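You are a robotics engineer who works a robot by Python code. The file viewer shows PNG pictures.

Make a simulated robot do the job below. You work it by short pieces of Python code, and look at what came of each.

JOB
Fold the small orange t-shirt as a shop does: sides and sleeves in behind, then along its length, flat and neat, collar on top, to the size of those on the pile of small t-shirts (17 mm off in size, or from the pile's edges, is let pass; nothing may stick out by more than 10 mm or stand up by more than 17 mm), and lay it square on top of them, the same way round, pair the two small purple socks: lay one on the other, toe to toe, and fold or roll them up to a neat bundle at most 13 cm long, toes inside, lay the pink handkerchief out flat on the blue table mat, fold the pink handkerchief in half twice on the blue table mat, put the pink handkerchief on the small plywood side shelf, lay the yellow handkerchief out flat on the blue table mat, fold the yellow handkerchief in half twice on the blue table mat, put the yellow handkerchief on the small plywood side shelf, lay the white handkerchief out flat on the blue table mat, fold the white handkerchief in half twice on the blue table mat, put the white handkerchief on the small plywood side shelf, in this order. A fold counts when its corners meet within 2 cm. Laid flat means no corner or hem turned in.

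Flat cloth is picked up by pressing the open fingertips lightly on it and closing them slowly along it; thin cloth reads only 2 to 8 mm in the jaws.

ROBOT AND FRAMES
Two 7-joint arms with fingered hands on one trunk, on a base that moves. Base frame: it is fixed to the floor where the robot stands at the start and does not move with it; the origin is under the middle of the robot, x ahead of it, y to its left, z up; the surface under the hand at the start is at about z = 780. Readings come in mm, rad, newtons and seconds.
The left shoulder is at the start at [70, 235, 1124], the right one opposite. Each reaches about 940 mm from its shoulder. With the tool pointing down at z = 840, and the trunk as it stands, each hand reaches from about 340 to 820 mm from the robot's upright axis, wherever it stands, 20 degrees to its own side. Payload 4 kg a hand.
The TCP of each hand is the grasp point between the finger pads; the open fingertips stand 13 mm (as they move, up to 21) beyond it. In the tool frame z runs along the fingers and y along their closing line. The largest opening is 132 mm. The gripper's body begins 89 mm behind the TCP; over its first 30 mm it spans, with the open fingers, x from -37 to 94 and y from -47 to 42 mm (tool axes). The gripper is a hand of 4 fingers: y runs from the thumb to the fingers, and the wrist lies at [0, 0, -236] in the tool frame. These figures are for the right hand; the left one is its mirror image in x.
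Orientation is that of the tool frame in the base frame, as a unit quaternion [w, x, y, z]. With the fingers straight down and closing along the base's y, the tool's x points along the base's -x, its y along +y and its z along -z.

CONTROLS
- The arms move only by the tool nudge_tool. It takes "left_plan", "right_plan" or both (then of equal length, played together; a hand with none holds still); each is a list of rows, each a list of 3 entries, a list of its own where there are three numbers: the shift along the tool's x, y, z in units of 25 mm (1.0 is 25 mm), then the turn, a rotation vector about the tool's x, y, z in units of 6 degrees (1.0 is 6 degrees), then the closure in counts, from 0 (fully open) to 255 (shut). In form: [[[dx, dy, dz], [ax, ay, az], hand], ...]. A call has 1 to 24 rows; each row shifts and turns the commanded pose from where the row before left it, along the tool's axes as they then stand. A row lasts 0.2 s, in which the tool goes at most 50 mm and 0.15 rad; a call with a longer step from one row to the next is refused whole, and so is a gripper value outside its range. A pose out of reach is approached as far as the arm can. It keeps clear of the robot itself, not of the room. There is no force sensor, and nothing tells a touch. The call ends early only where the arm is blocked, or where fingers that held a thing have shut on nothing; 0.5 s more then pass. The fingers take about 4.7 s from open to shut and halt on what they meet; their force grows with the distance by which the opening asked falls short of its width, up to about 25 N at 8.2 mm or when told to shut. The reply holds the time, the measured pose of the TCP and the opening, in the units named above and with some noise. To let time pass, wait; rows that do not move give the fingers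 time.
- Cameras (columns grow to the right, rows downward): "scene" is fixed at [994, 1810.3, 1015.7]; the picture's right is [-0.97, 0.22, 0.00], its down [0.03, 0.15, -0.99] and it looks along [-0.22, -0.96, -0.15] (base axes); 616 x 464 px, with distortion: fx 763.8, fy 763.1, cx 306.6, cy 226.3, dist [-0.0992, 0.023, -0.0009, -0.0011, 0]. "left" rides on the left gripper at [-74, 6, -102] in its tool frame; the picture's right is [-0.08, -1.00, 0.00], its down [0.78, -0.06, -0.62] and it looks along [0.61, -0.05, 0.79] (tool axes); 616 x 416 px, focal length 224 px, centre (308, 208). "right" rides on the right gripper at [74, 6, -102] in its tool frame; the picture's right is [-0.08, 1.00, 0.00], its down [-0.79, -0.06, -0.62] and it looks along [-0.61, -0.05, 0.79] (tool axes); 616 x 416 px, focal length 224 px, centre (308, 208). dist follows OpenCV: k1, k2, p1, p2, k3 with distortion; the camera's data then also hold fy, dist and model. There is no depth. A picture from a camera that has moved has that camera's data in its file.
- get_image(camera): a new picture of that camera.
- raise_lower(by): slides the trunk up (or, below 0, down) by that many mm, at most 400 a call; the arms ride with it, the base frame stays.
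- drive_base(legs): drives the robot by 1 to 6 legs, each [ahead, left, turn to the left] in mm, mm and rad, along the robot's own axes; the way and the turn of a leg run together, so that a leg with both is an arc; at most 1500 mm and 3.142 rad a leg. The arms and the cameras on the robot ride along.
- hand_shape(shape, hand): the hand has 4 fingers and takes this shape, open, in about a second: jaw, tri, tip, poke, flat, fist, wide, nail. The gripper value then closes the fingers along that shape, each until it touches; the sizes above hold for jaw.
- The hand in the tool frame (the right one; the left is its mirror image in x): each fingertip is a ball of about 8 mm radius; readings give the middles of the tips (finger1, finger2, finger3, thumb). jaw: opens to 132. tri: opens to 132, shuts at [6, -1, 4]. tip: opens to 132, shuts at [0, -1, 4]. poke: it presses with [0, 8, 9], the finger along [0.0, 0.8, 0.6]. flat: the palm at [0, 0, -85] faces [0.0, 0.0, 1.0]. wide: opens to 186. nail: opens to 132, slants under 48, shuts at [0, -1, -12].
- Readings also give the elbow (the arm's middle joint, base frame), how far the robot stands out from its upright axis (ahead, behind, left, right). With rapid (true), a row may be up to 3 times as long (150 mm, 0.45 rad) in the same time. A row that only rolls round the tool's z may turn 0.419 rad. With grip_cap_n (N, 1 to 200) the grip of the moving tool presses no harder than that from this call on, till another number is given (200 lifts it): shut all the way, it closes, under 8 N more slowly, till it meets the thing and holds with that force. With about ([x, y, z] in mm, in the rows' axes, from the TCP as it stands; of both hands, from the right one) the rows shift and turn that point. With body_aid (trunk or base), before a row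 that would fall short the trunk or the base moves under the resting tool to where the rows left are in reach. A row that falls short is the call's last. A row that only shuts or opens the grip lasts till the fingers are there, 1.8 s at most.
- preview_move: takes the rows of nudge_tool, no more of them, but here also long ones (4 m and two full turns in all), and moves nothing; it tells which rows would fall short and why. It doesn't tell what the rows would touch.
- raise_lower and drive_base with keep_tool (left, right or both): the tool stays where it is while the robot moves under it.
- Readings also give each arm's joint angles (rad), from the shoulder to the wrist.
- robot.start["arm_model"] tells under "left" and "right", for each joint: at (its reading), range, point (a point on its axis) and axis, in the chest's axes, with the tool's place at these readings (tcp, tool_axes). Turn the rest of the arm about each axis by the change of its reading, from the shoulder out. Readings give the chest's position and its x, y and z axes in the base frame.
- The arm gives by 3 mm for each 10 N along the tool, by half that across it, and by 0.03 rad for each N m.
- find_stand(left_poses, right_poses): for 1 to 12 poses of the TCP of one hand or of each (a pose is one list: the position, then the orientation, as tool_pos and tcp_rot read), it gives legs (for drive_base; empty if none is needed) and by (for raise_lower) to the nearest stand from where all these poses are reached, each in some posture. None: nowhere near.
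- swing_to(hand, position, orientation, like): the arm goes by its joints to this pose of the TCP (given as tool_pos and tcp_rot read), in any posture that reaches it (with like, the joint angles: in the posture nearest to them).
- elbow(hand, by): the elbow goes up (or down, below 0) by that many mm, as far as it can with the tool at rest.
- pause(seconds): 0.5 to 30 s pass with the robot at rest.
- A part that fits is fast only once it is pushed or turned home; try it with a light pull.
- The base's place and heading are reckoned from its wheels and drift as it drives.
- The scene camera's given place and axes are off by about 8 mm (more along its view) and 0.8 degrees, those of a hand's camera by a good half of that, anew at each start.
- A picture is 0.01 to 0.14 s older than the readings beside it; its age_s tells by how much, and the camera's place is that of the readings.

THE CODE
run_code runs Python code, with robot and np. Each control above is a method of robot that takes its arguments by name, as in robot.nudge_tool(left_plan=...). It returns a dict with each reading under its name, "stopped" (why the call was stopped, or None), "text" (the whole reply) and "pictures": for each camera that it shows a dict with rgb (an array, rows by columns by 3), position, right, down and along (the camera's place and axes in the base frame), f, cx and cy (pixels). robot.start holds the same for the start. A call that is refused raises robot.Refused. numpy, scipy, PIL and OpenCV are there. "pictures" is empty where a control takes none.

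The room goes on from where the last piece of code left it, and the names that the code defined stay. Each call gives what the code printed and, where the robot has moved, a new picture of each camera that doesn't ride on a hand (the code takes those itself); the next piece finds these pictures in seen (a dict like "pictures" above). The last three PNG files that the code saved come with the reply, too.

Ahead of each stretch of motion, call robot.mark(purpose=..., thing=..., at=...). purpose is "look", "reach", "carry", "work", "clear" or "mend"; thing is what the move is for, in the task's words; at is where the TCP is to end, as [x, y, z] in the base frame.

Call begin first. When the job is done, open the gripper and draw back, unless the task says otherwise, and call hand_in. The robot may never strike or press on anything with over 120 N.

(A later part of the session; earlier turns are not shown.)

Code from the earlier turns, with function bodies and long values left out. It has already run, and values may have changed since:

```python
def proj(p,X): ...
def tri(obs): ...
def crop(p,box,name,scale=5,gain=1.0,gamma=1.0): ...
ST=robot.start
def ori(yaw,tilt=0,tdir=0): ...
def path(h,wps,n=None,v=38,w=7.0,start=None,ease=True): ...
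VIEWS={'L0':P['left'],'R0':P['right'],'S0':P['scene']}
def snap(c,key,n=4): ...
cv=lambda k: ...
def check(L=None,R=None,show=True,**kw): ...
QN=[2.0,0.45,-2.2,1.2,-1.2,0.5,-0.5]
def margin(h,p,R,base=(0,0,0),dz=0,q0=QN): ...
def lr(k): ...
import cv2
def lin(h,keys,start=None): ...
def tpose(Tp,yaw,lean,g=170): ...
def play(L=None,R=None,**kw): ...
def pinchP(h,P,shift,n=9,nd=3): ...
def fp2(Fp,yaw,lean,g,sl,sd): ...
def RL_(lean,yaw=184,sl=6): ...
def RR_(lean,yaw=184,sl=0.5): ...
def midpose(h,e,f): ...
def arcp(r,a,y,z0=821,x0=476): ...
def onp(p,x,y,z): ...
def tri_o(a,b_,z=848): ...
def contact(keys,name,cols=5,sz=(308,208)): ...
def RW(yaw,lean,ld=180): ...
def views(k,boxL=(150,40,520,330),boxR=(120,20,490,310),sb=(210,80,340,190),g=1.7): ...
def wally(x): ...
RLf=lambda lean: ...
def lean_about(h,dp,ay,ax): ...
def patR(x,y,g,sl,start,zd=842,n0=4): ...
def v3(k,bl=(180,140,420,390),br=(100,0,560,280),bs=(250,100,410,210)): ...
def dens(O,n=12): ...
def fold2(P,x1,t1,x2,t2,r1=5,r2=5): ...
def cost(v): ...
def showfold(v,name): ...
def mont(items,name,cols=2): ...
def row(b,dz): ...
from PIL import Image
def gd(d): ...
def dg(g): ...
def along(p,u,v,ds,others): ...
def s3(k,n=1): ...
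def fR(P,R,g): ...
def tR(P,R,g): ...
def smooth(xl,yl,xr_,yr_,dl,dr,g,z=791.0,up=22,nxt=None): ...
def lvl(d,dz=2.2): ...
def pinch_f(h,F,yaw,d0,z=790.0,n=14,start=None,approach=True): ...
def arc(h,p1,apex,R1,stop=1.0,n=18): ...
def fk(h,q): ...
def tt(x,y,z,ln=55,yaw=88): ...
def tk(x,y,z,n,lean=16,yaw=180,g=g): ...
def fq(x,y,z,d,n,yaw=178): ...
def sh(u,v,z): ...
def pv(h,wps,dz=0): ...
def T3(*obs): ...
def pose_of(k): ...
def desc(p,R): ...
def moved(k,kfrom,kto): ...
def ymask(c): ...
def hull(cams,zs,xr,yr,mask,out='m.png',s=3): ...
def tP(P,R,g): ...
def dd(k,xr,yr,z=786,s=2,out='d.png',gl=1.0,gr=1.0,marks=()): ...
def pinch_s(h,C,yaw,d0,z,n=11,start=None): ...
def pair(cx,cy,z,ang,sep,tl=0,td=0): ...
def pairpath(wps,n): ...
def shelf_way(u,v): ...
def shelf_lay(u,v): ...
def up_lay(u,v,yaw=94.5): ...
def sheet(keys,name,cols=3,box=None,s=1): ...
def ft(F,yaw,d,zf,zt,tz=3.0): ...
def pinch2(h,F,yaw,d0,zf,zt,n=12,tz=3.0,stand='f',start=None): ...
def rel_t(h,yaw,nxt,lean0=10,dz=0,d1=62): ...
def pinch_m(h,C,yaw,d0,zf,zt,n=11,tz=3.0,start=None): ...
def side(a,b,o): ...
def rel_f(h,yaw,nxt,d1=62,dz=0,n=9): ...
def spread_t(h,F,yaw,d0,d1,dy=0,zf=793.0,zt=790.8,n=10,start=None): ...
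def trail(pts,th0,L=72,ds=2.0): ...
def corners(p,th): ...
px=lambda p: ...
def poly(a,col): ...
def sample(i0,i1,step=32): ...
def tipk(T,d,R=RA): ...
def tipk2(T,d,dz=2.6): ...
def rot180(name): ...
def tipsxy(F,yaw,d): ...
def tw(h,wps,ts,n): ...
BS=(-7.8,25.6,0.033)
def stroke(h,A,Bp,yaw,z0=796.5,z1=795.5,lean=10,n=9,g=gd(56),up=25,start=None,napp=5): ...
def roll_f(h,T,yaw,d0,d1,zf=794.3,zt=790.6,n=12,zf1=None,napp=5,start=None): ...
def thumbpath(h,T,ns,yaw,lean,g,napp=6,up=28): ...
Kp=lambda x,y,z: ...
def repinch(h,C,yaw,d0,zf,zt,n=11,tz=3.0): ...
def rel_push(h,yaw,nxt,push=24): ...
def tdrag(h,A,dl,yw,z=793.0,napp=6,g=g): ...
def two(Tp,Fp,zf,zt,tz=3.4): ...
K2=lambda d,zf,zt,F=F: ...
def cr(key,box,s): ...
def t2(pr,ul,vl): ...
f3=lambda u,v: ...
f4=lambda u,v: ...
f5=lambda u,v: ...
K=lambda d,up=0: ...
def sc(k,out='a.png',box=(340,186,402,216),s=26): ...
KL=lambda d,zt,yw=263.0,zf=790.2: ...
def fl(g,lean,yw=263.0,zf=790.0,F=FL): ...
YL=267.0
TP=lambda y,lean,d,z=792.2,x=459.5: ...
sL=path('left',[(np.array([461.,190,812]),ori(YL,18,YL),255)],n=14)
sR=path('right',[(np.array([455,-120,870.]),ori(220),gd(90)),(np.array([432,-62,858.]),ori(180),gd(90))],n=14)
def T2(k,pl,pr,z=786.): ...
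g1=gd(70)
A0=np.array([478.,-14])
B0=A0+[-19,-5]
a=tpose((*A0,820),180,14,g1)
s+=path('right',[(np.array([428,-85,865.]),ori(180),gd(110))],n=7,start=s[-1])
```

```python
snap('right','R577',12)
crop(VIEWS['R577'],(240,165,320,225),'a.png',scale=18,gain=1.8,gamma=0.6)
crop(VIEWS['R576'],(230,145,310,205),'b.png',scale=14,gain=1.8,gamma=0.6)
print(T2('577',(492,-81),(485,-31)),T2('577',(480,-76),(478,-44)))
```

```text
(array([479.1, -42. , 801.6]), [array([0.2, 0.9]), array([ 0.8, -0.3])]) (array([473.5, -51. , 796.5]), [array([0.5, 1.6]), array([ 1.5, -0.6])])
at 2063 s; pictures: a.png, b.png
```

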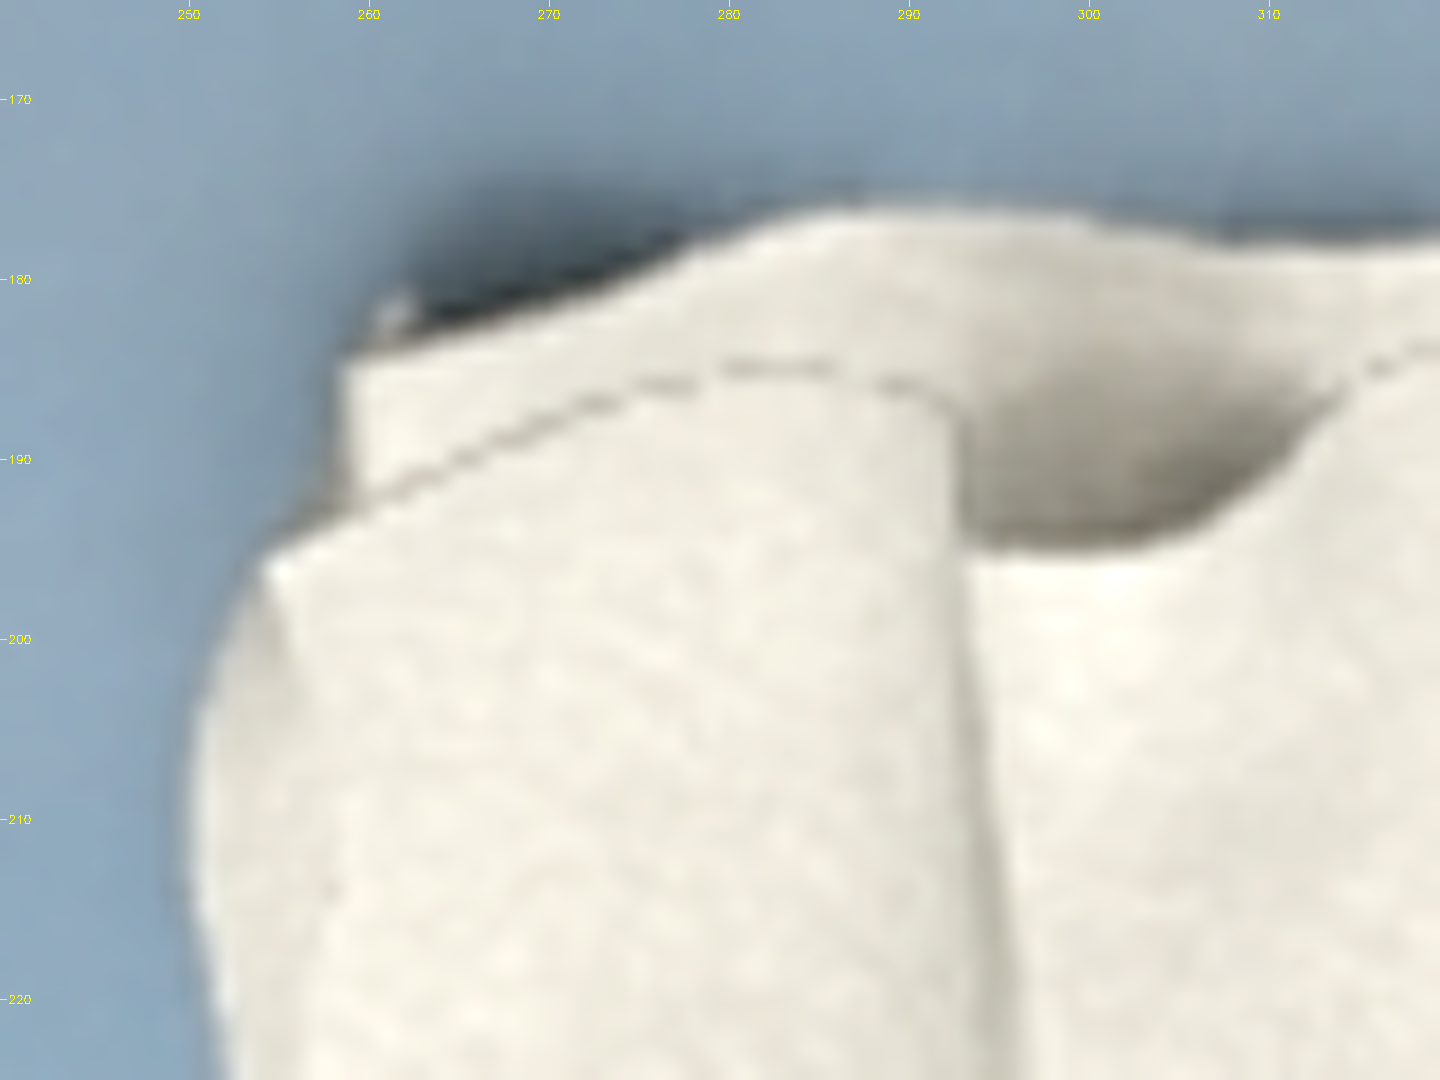

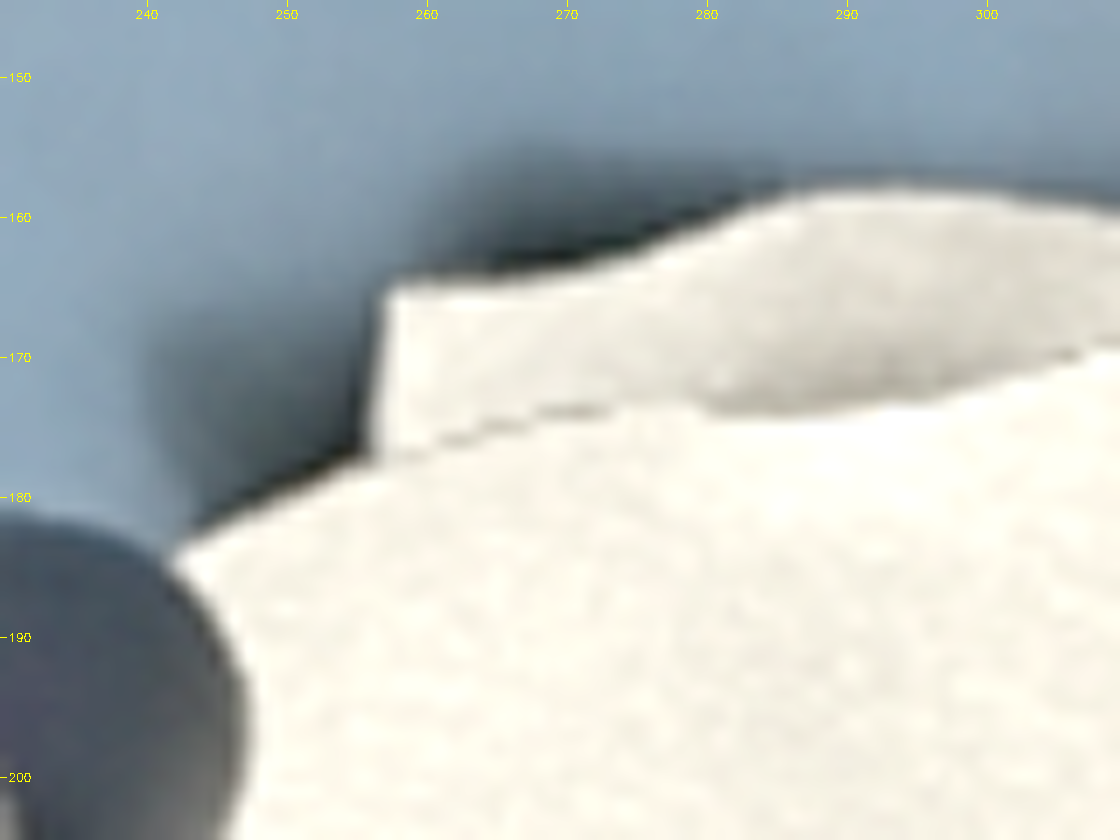

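```python
robot.mark(purpose='mend',thing='white handkerchief',at=[428,-52,800])
TT=lambda x,y,z: tpose((x,y,z),180,14,g1)
a=TT(496,-53,818)
s=path('right',[a],n=6)+lin('right',[TT(489,-52.5,807)+(2,),TT(479,-52,801.5)+(3,),TT(466,-51.5,794.5)+(4,),TT(462,-51,790.3)+(2,),TT(462,-51,790.3)+(3,),TT(462,-51,812)+(2,)],start=a)
s+=path('right',[(np.array([428,-100,865.]),ori(180),gd(110))],n=7,start=s[-1])
play(R=s)
s3('578',6)
crop(VIEWS['R578'],(230,165,400,260),'a.png',scale=10,gain=1.4,gamma=0.8)
dd('578',(320,560),(-120,260),z=786,s=2.5)
```

```text
right pos [ 428.4 -100.1  864.8] err [ 0.4 -0.1 -0.2] rot err deg [ 0.2 -0.4 -0.1] w 89.9 g 77.27272727272727 
   q [1.873, 0.579, -2.037, 2.171, -1.182, 0.024, 0.007] elbow [373.2, -363.2, 1287.0] 
   tips [[23.4, 54.0, 4.9], [0.4, 53.0, 6.1], [-22.8, 54.4, 4.8], [-0.3, -55.2, 4.7]]
t 2070.2 base [-7.8, 25.6, 0.033] chest [9.7, 28.1, 1211.2] stopped None
at 2070 s; pictures: scene, a.png, d.png
```

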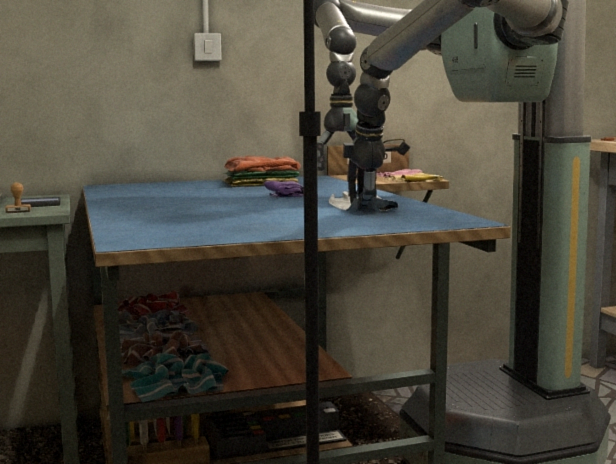

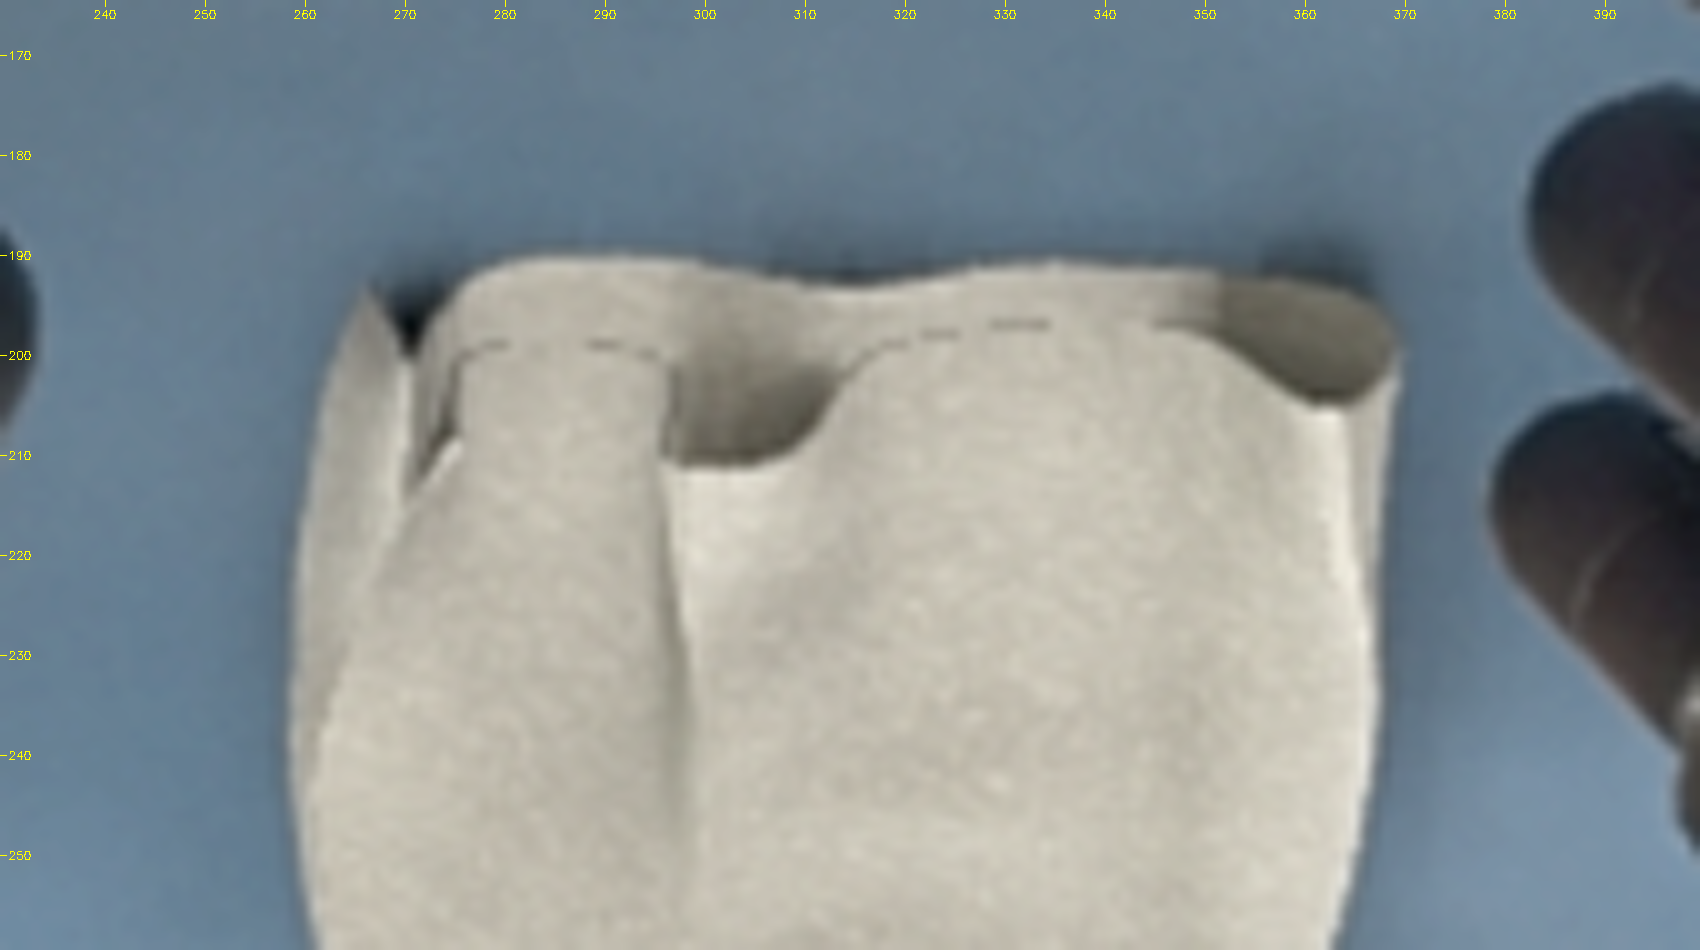

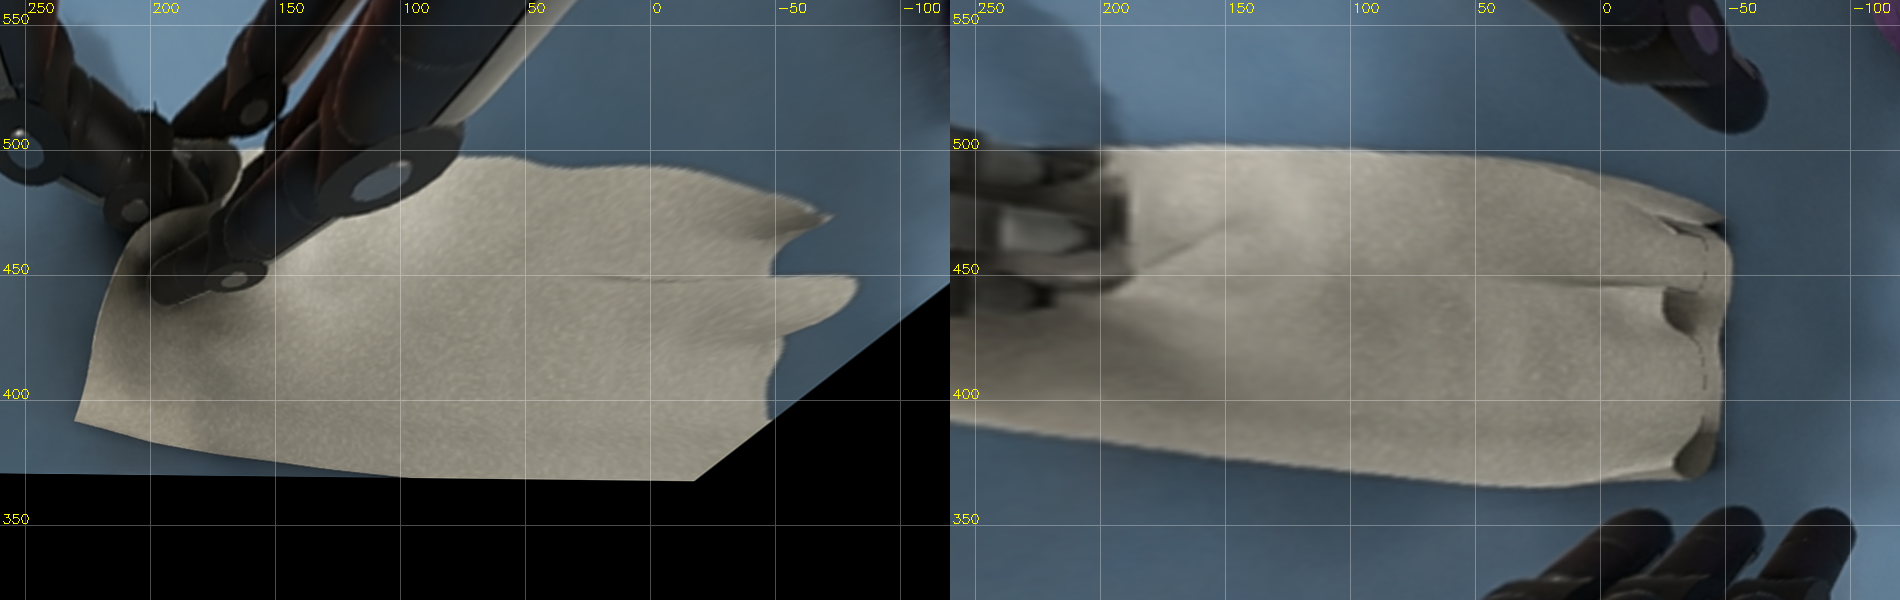

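```python
Fp=np.array([396,-19.]); 
def tw2(T,up=0,zf=790.3,zt=790.3): return two(T,Fp,zf+up,zt+up)
T0=np.array([479,-30.]); T1=np.array([493,-31.])
a=tw2(T0+[2,0],24)
s=path('right',[a],n=6)+lin('right',[tw2(T0+[2,0],10)+(2,),tw2(T0,0)+(3,)]+[tw2(T0+(T1-T0)*i/4)+(1,) for i in range(1,5)]+[tw2(T1)+(2,)],start=a)
s+=lin('right',[two(T1,Fp,790.6,812)+(3,)],start=s[-1])
play(R=s)
s3('579',4)
cr('R579',(100,60,460,300),4).save('a.png')
dd('579',(320,560),(-120,120),z=786,s=3.5)
```

```text
right pos [441.4 -23.1 807.5] err [-0.5  1.6  2.4] rot err deg [0.4 0.2 0. ] w 81.2 g 100.95788153470176 
   q [1.721, 0.284, -2.058, 2.066, -1.169, -0.276, 0.326] elbow [412.9, -265.1, 1248.1] 
   tips [[22.8, 49.7, 4.6], [1.0, 48.0, 4.8], [-22.5, 48.3, 5.2], [-0.3, -50.0, 3.2]]
t 2074.6 base [-7.7, 25.6, 0.033] chest [9.2, 28.9, 1212.0] stopped None
at 2075 s; pictures: scene, a.png, d.png
```

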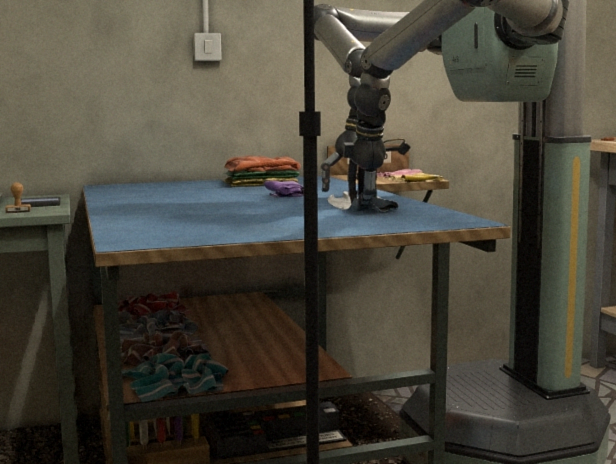

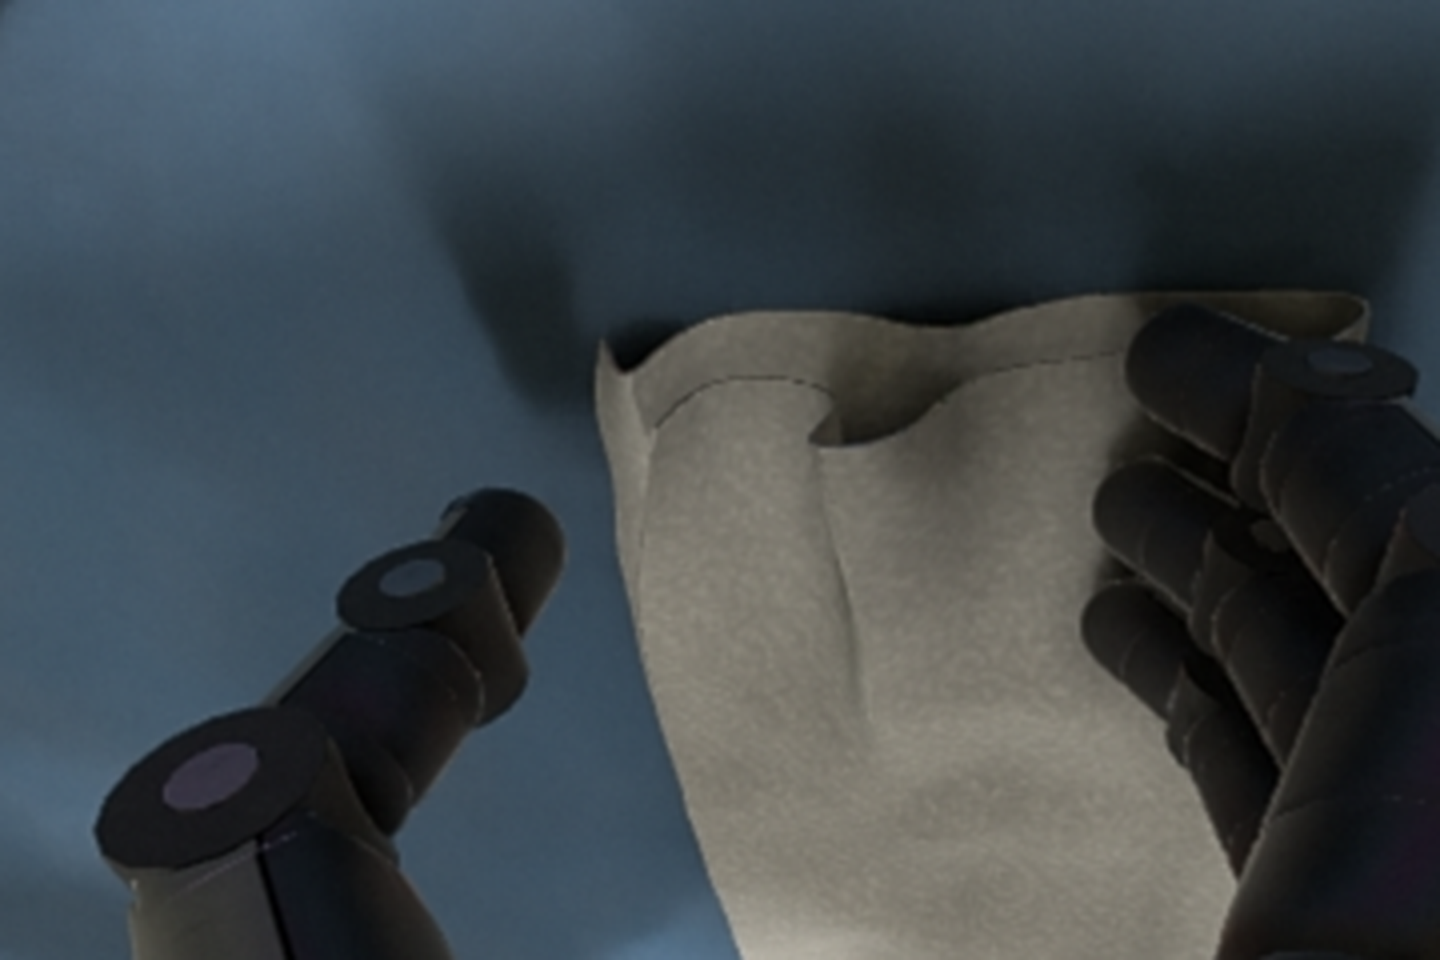

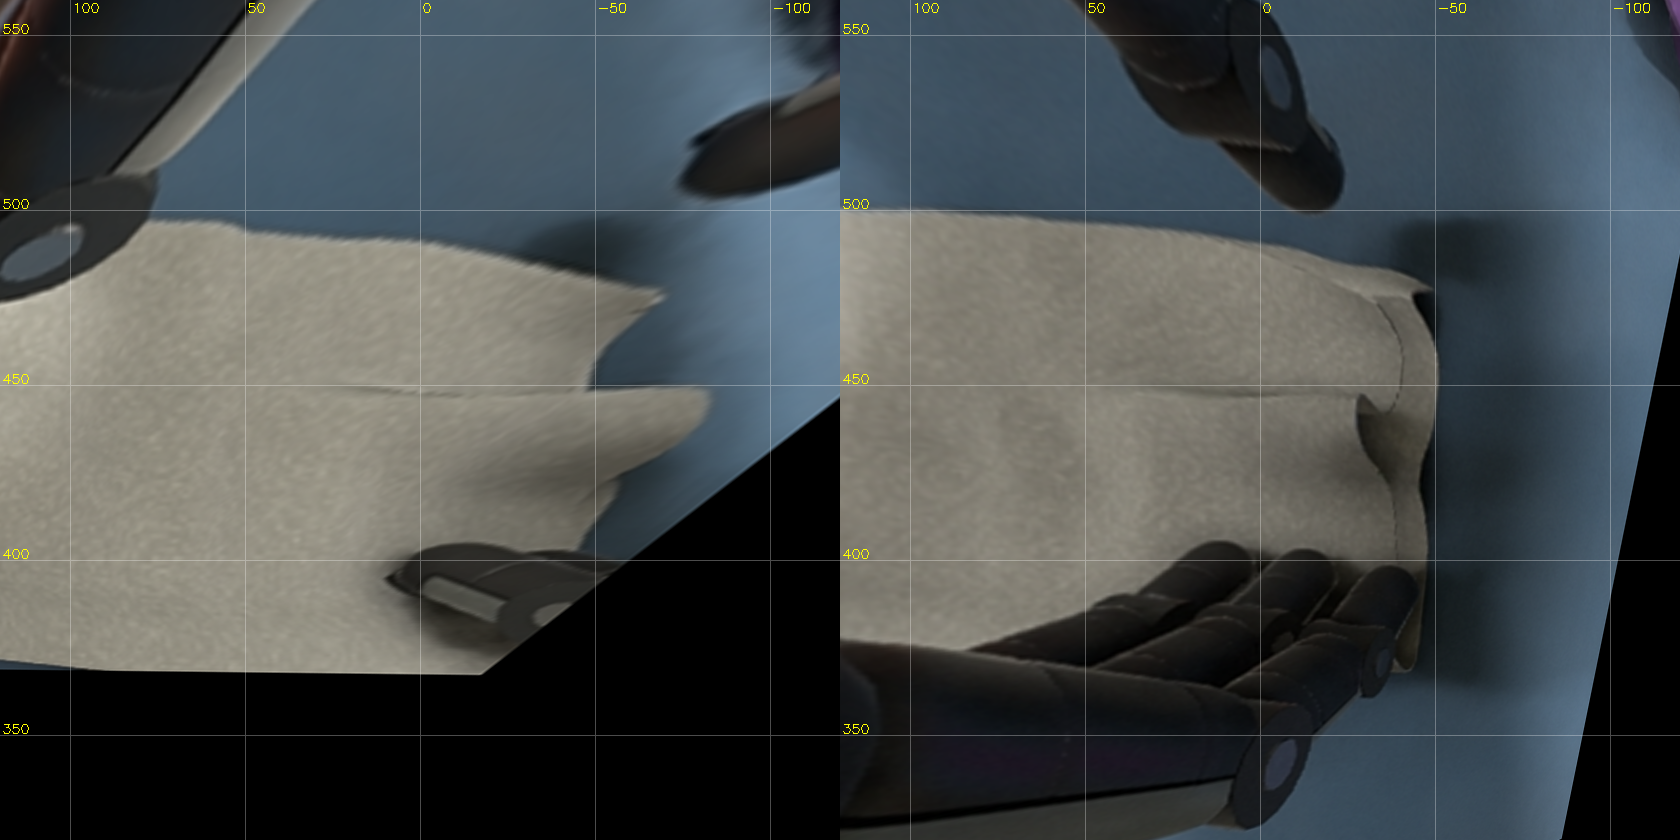

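```python
T0=np.array([459,-31.]); T1=np.array([467,-32.]); F1_=np.array([384,-18.])
keys=[two([475,-31],Fp,790.6,812)+(3,),two(T0,Fp,790.6,808)+(3,),two(T0,Fp,790.6,790.4)+(3,),two(T0,Fp,790.6,790.4)+(1,)]
keys+=[two(T0+(T1-T0)*i/6,Fp+(F1_-Fp)*i/6,790.6,790.4)+(1,) for i in range(1,7)]+[two(T1,F1_,790.6,790.4)+(3,),two(T1,F1_,810,810)+(2,)]
s=lin('right',keys)
s+=path('right',[(np.array([428,-100,865.]),ori(180),gd(110))],n=7,start=s[-1])
play(R=s)
s3('580',6)
crop(VIEWS['R580'],(230,165,400,260),'a.png',scale=10,gain=1.4,gamma=0.8)
dd('580',(320,560),(-120,260),z=786,s=2.5)
```

```text
right pos [428.8 -99.4 865.9] err [0.8 0.6 0.9] rot err deg [ 0.3 -0.2 -0.2] w 90.6 g 77.27272727272727 
   q [1.854, 0.581, -2.019, 2.164, -1.196, 0.021, 0.002] elbow [374.0, -363.1, 1285.2] 
   tips [[22.9, 53.4, 5.2], [0.0, 54.6, 6.2], [-22.8, 54.0, 4.8], [0.2, -55.0, 3.9]]
t 2081.6 base [-7.8, 25.6, 0.033] chest [9.8, 27.9, 1214.1] stopped None
at 2082 s; pictures: scene, a.png, d.png
```

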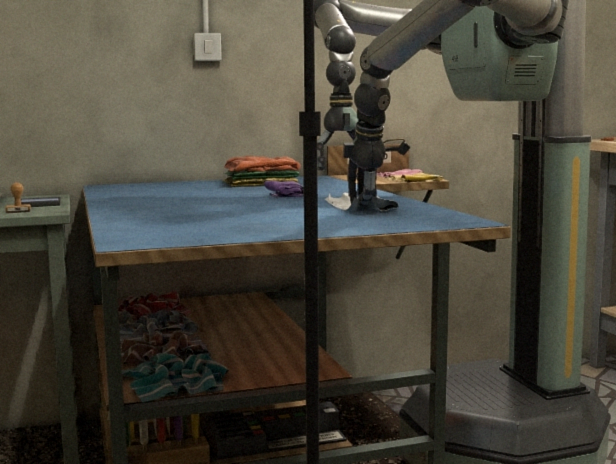

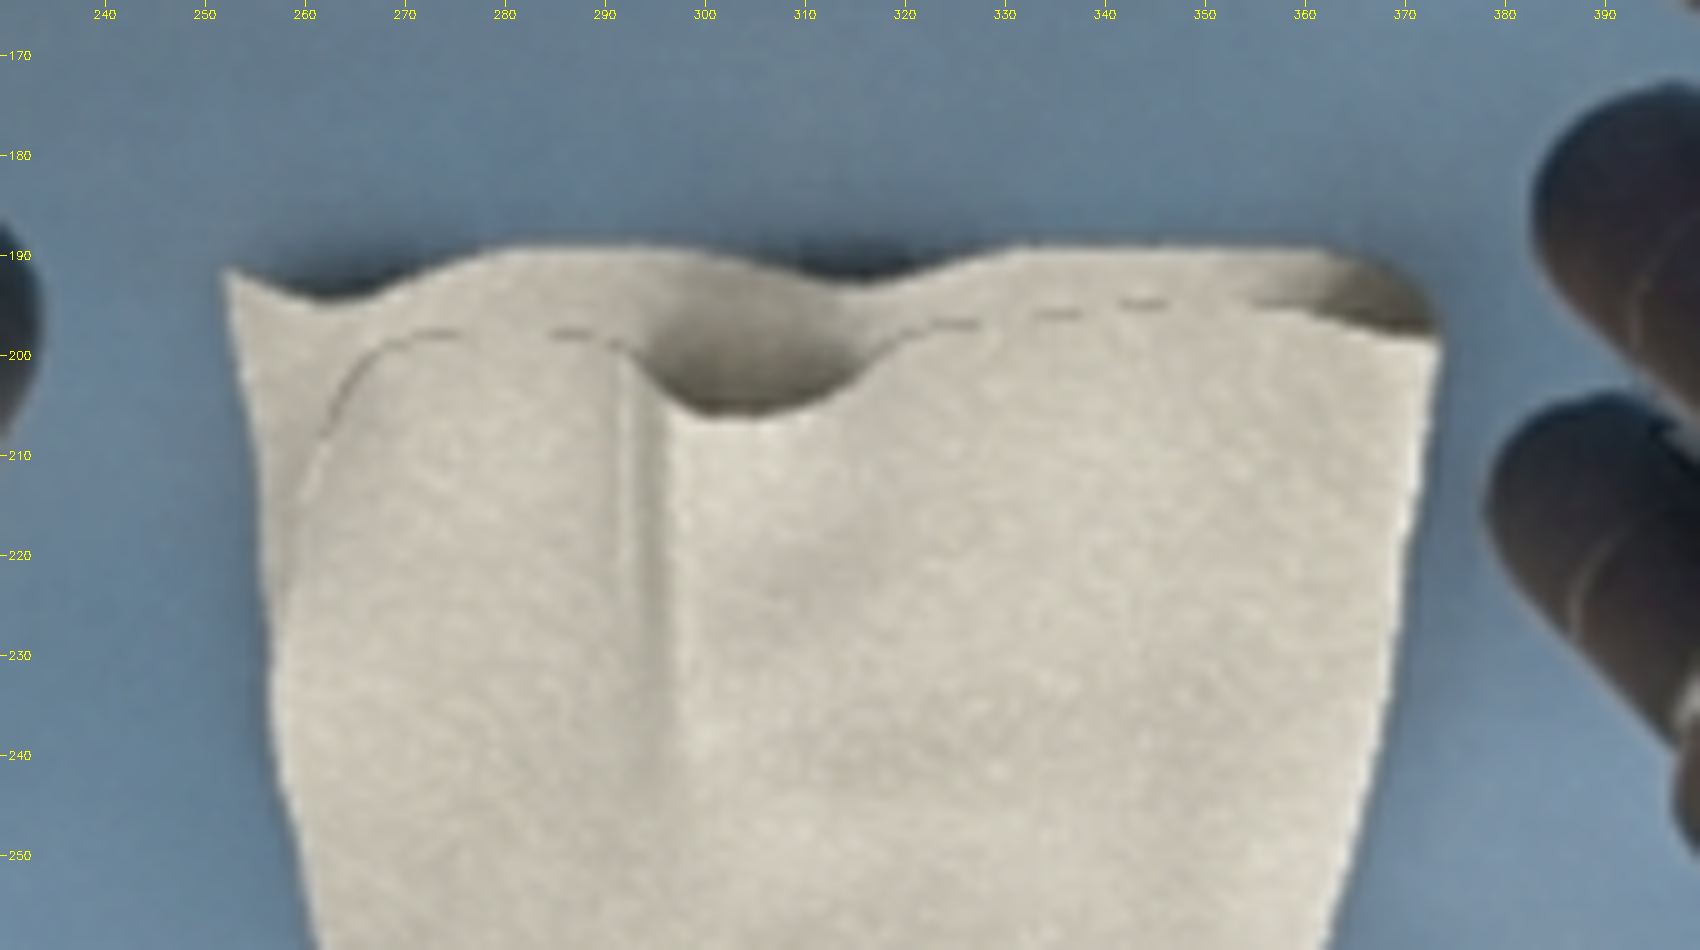

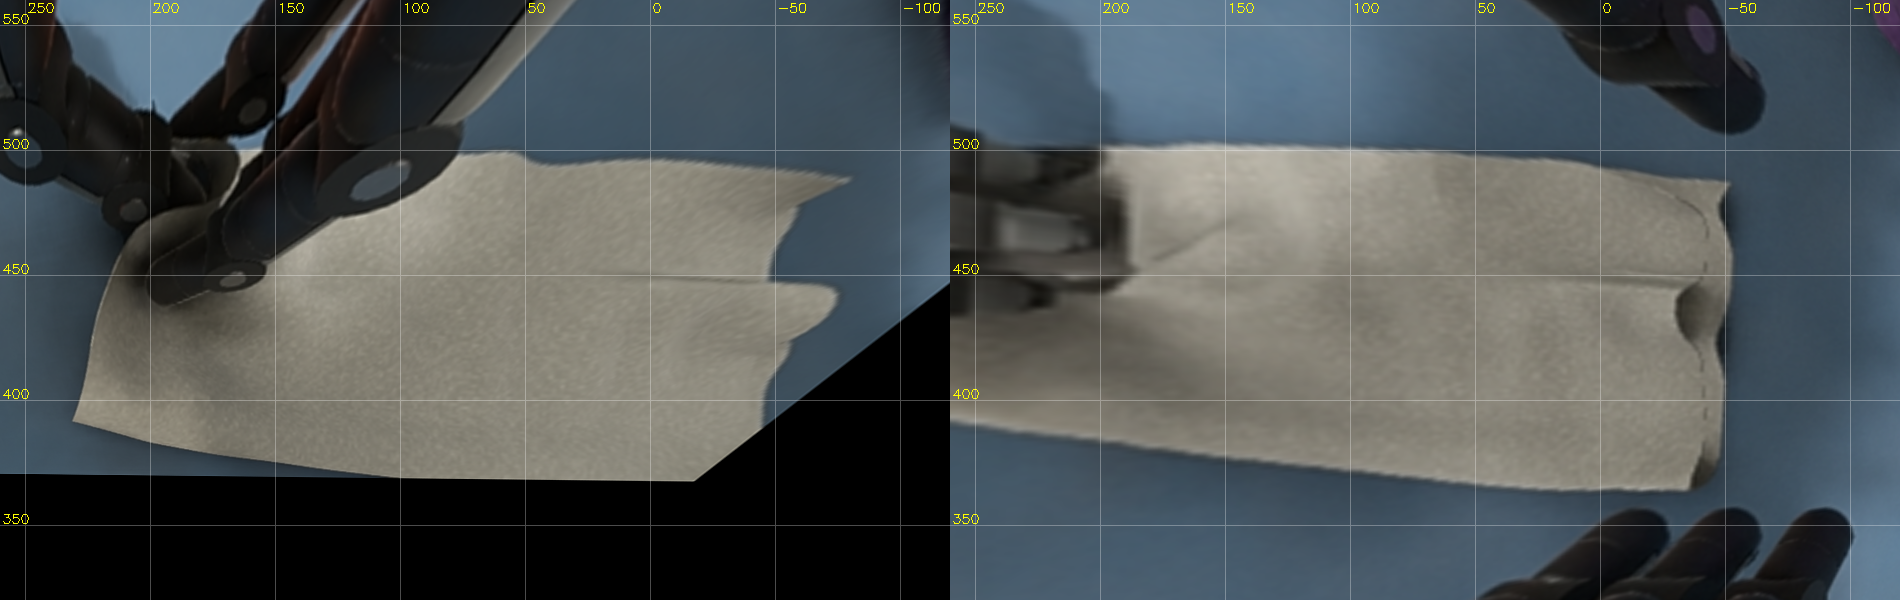

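```python
P0=np.array([461.,190,812]); P1=np.array([441.5,-14,812]); N=20
def arc(i):
    t=i/N; ph=np.pi*t; f=(1-np.cos(ph))/2
    p=P0+(P1-P0)*f; p[2]=812+58*np.sin(ph)**0.9
    lean=18-30*min(1,t*1.15); yw=267-2.5*t
    return (p,ori(yw,lean,yw),255)
sL=[arc(i) for i in range(1,N+1)]
sR=path('right',[(np.array([440,-245,905.]),ori(180,8,90),gd(110))],n=8)
print(margin('right',sR[-1][0],sR[-1][1],base=BS,q0=np.array(ST['right']['q']) if isinstance(ST.get('right'),dict) and 'q' in ST['right'] else QN))
check(L=sL,R=sR)
```

```text
Traceback (most recent call last):
  File "code756", line 9, in <module>
    print(margin('right',sR[-1][0],sR[-1][1],base=BS,q0=np.array(ST['right']['q']) if isinstance(ST.get('right'),dict) and 'q' in ST['right'] else QN))
          ~~~~~~^^^^^^^^^^^^^^^^^^^^^^^^^^^^^^^^^^^^^^^^^^^^^^^^^^^^^^^^^^^^^^^^^^^^^^^^^^^^^^^^^^^^^^^^^^^^^^^^^^^^^^^^^^^^^^^^^^^^^^^^^^^^^^^^^^^^^^
  File "code27", line 4, in margin
    c,A=chest(base,dz); pc=A.T@(np.asarray(p,float)-c); Rc=A.T@R.as_matrix(); rg=np.array(AM[h]['range']); lo,hi=rg[:,0],rg[:,1]
        ~~~~~^^^^^^^^^
  File "code5", line 7, in chest
    c,A=np.array([base[0],base[1],ST['chest position'][2]+dz])+Rz@np.array([11.5,-3.5,0]), Rz@A0
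                                                                                           ~~^~~
ValueError: matmul: Input operand 1 has a mismatch in its core dimension 0, with gufunc signature (n?,k),(k,m?)->(n?,m?) (size 2 is different from 3)
at 2082 s; pictures: none, as the robot has not moved
```

```python
A0=np.array(robot.start['chest axes']).T
print(BS)
print(margin('right',sR[-1][0],sR[-1][1],base=BS,q0=np.array(ST['right_joint angles'])))
check(L=sL,R=sR)
```

```text
(-7.8, 25.6, 0.033)
(np.float64(0.3071753109891808), array([ 2.1,  1.1, -2.2,  2.2, -1.2,  0.2, -0.5]), array([ 262.2, -497.5, 1292.2]))
every row is in reach
at 2082 s; pictures: scene
```

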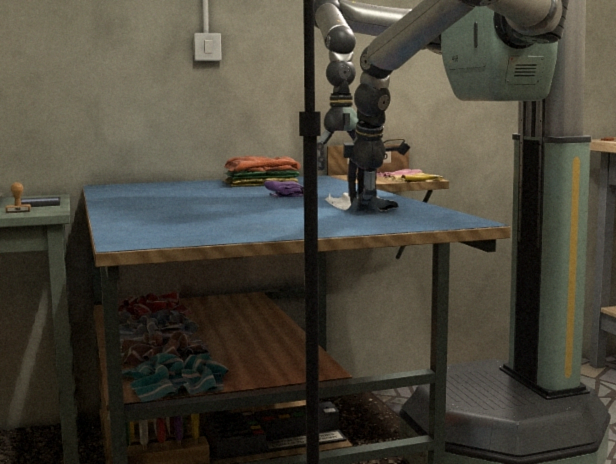

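```python
robot.mark(purpose='work',thing='white handkerchief',at=[441.5,-14,812])
play(L=sL[:17],R=sR)
s3('581',3); lr('581')
dd('581',(320,560),(-120,160),z=790,s=3)
sc('S581','b.png',box=(310,160,412,220),s=14)
```

```text
left pos [442.4  -1.6 839.3] err [-0.2  1.3 -1.2] rot err deg [ 0.  -0.1 -0.1] w 0.0 g 255 
   q [1.838, -0.175, -2.058, 1.63, -1.229, 0.234, 1.634] elbow [387.0, 188.1, 1284.9] 
   tips [[-22.5, -5.6, 3.8], [0.5, 11.3, 8.1], [22.8, -3.7, 1.6], [-0.2, -4.6, 2.8]]
right pos [ 440.2 -245.5  904.8] err [ 0.2 -0.5 -0.2] rot err deg [ 0.2 -0.2  0.1] w 90.6 g 77.27272727272727 
   q [2.025, 1.131, -2.091, 2.185, -1.244, 0.147, -0.51] elbow [243.0, -502.9, 1271.9] 
   tips [[22.9, 53.4, 5.2], [0.0, 54.6, 6.2], [-22.8, 54.0, 4.8], [0.2, -55.0, 3.9]]
t 2086.0 base [-7.8, 25.6, 0.033] chest [9.8, 25.3, 1211.6] stopped None
at 2086 s; pictures: scene, lr.png, d.png, b.png
```

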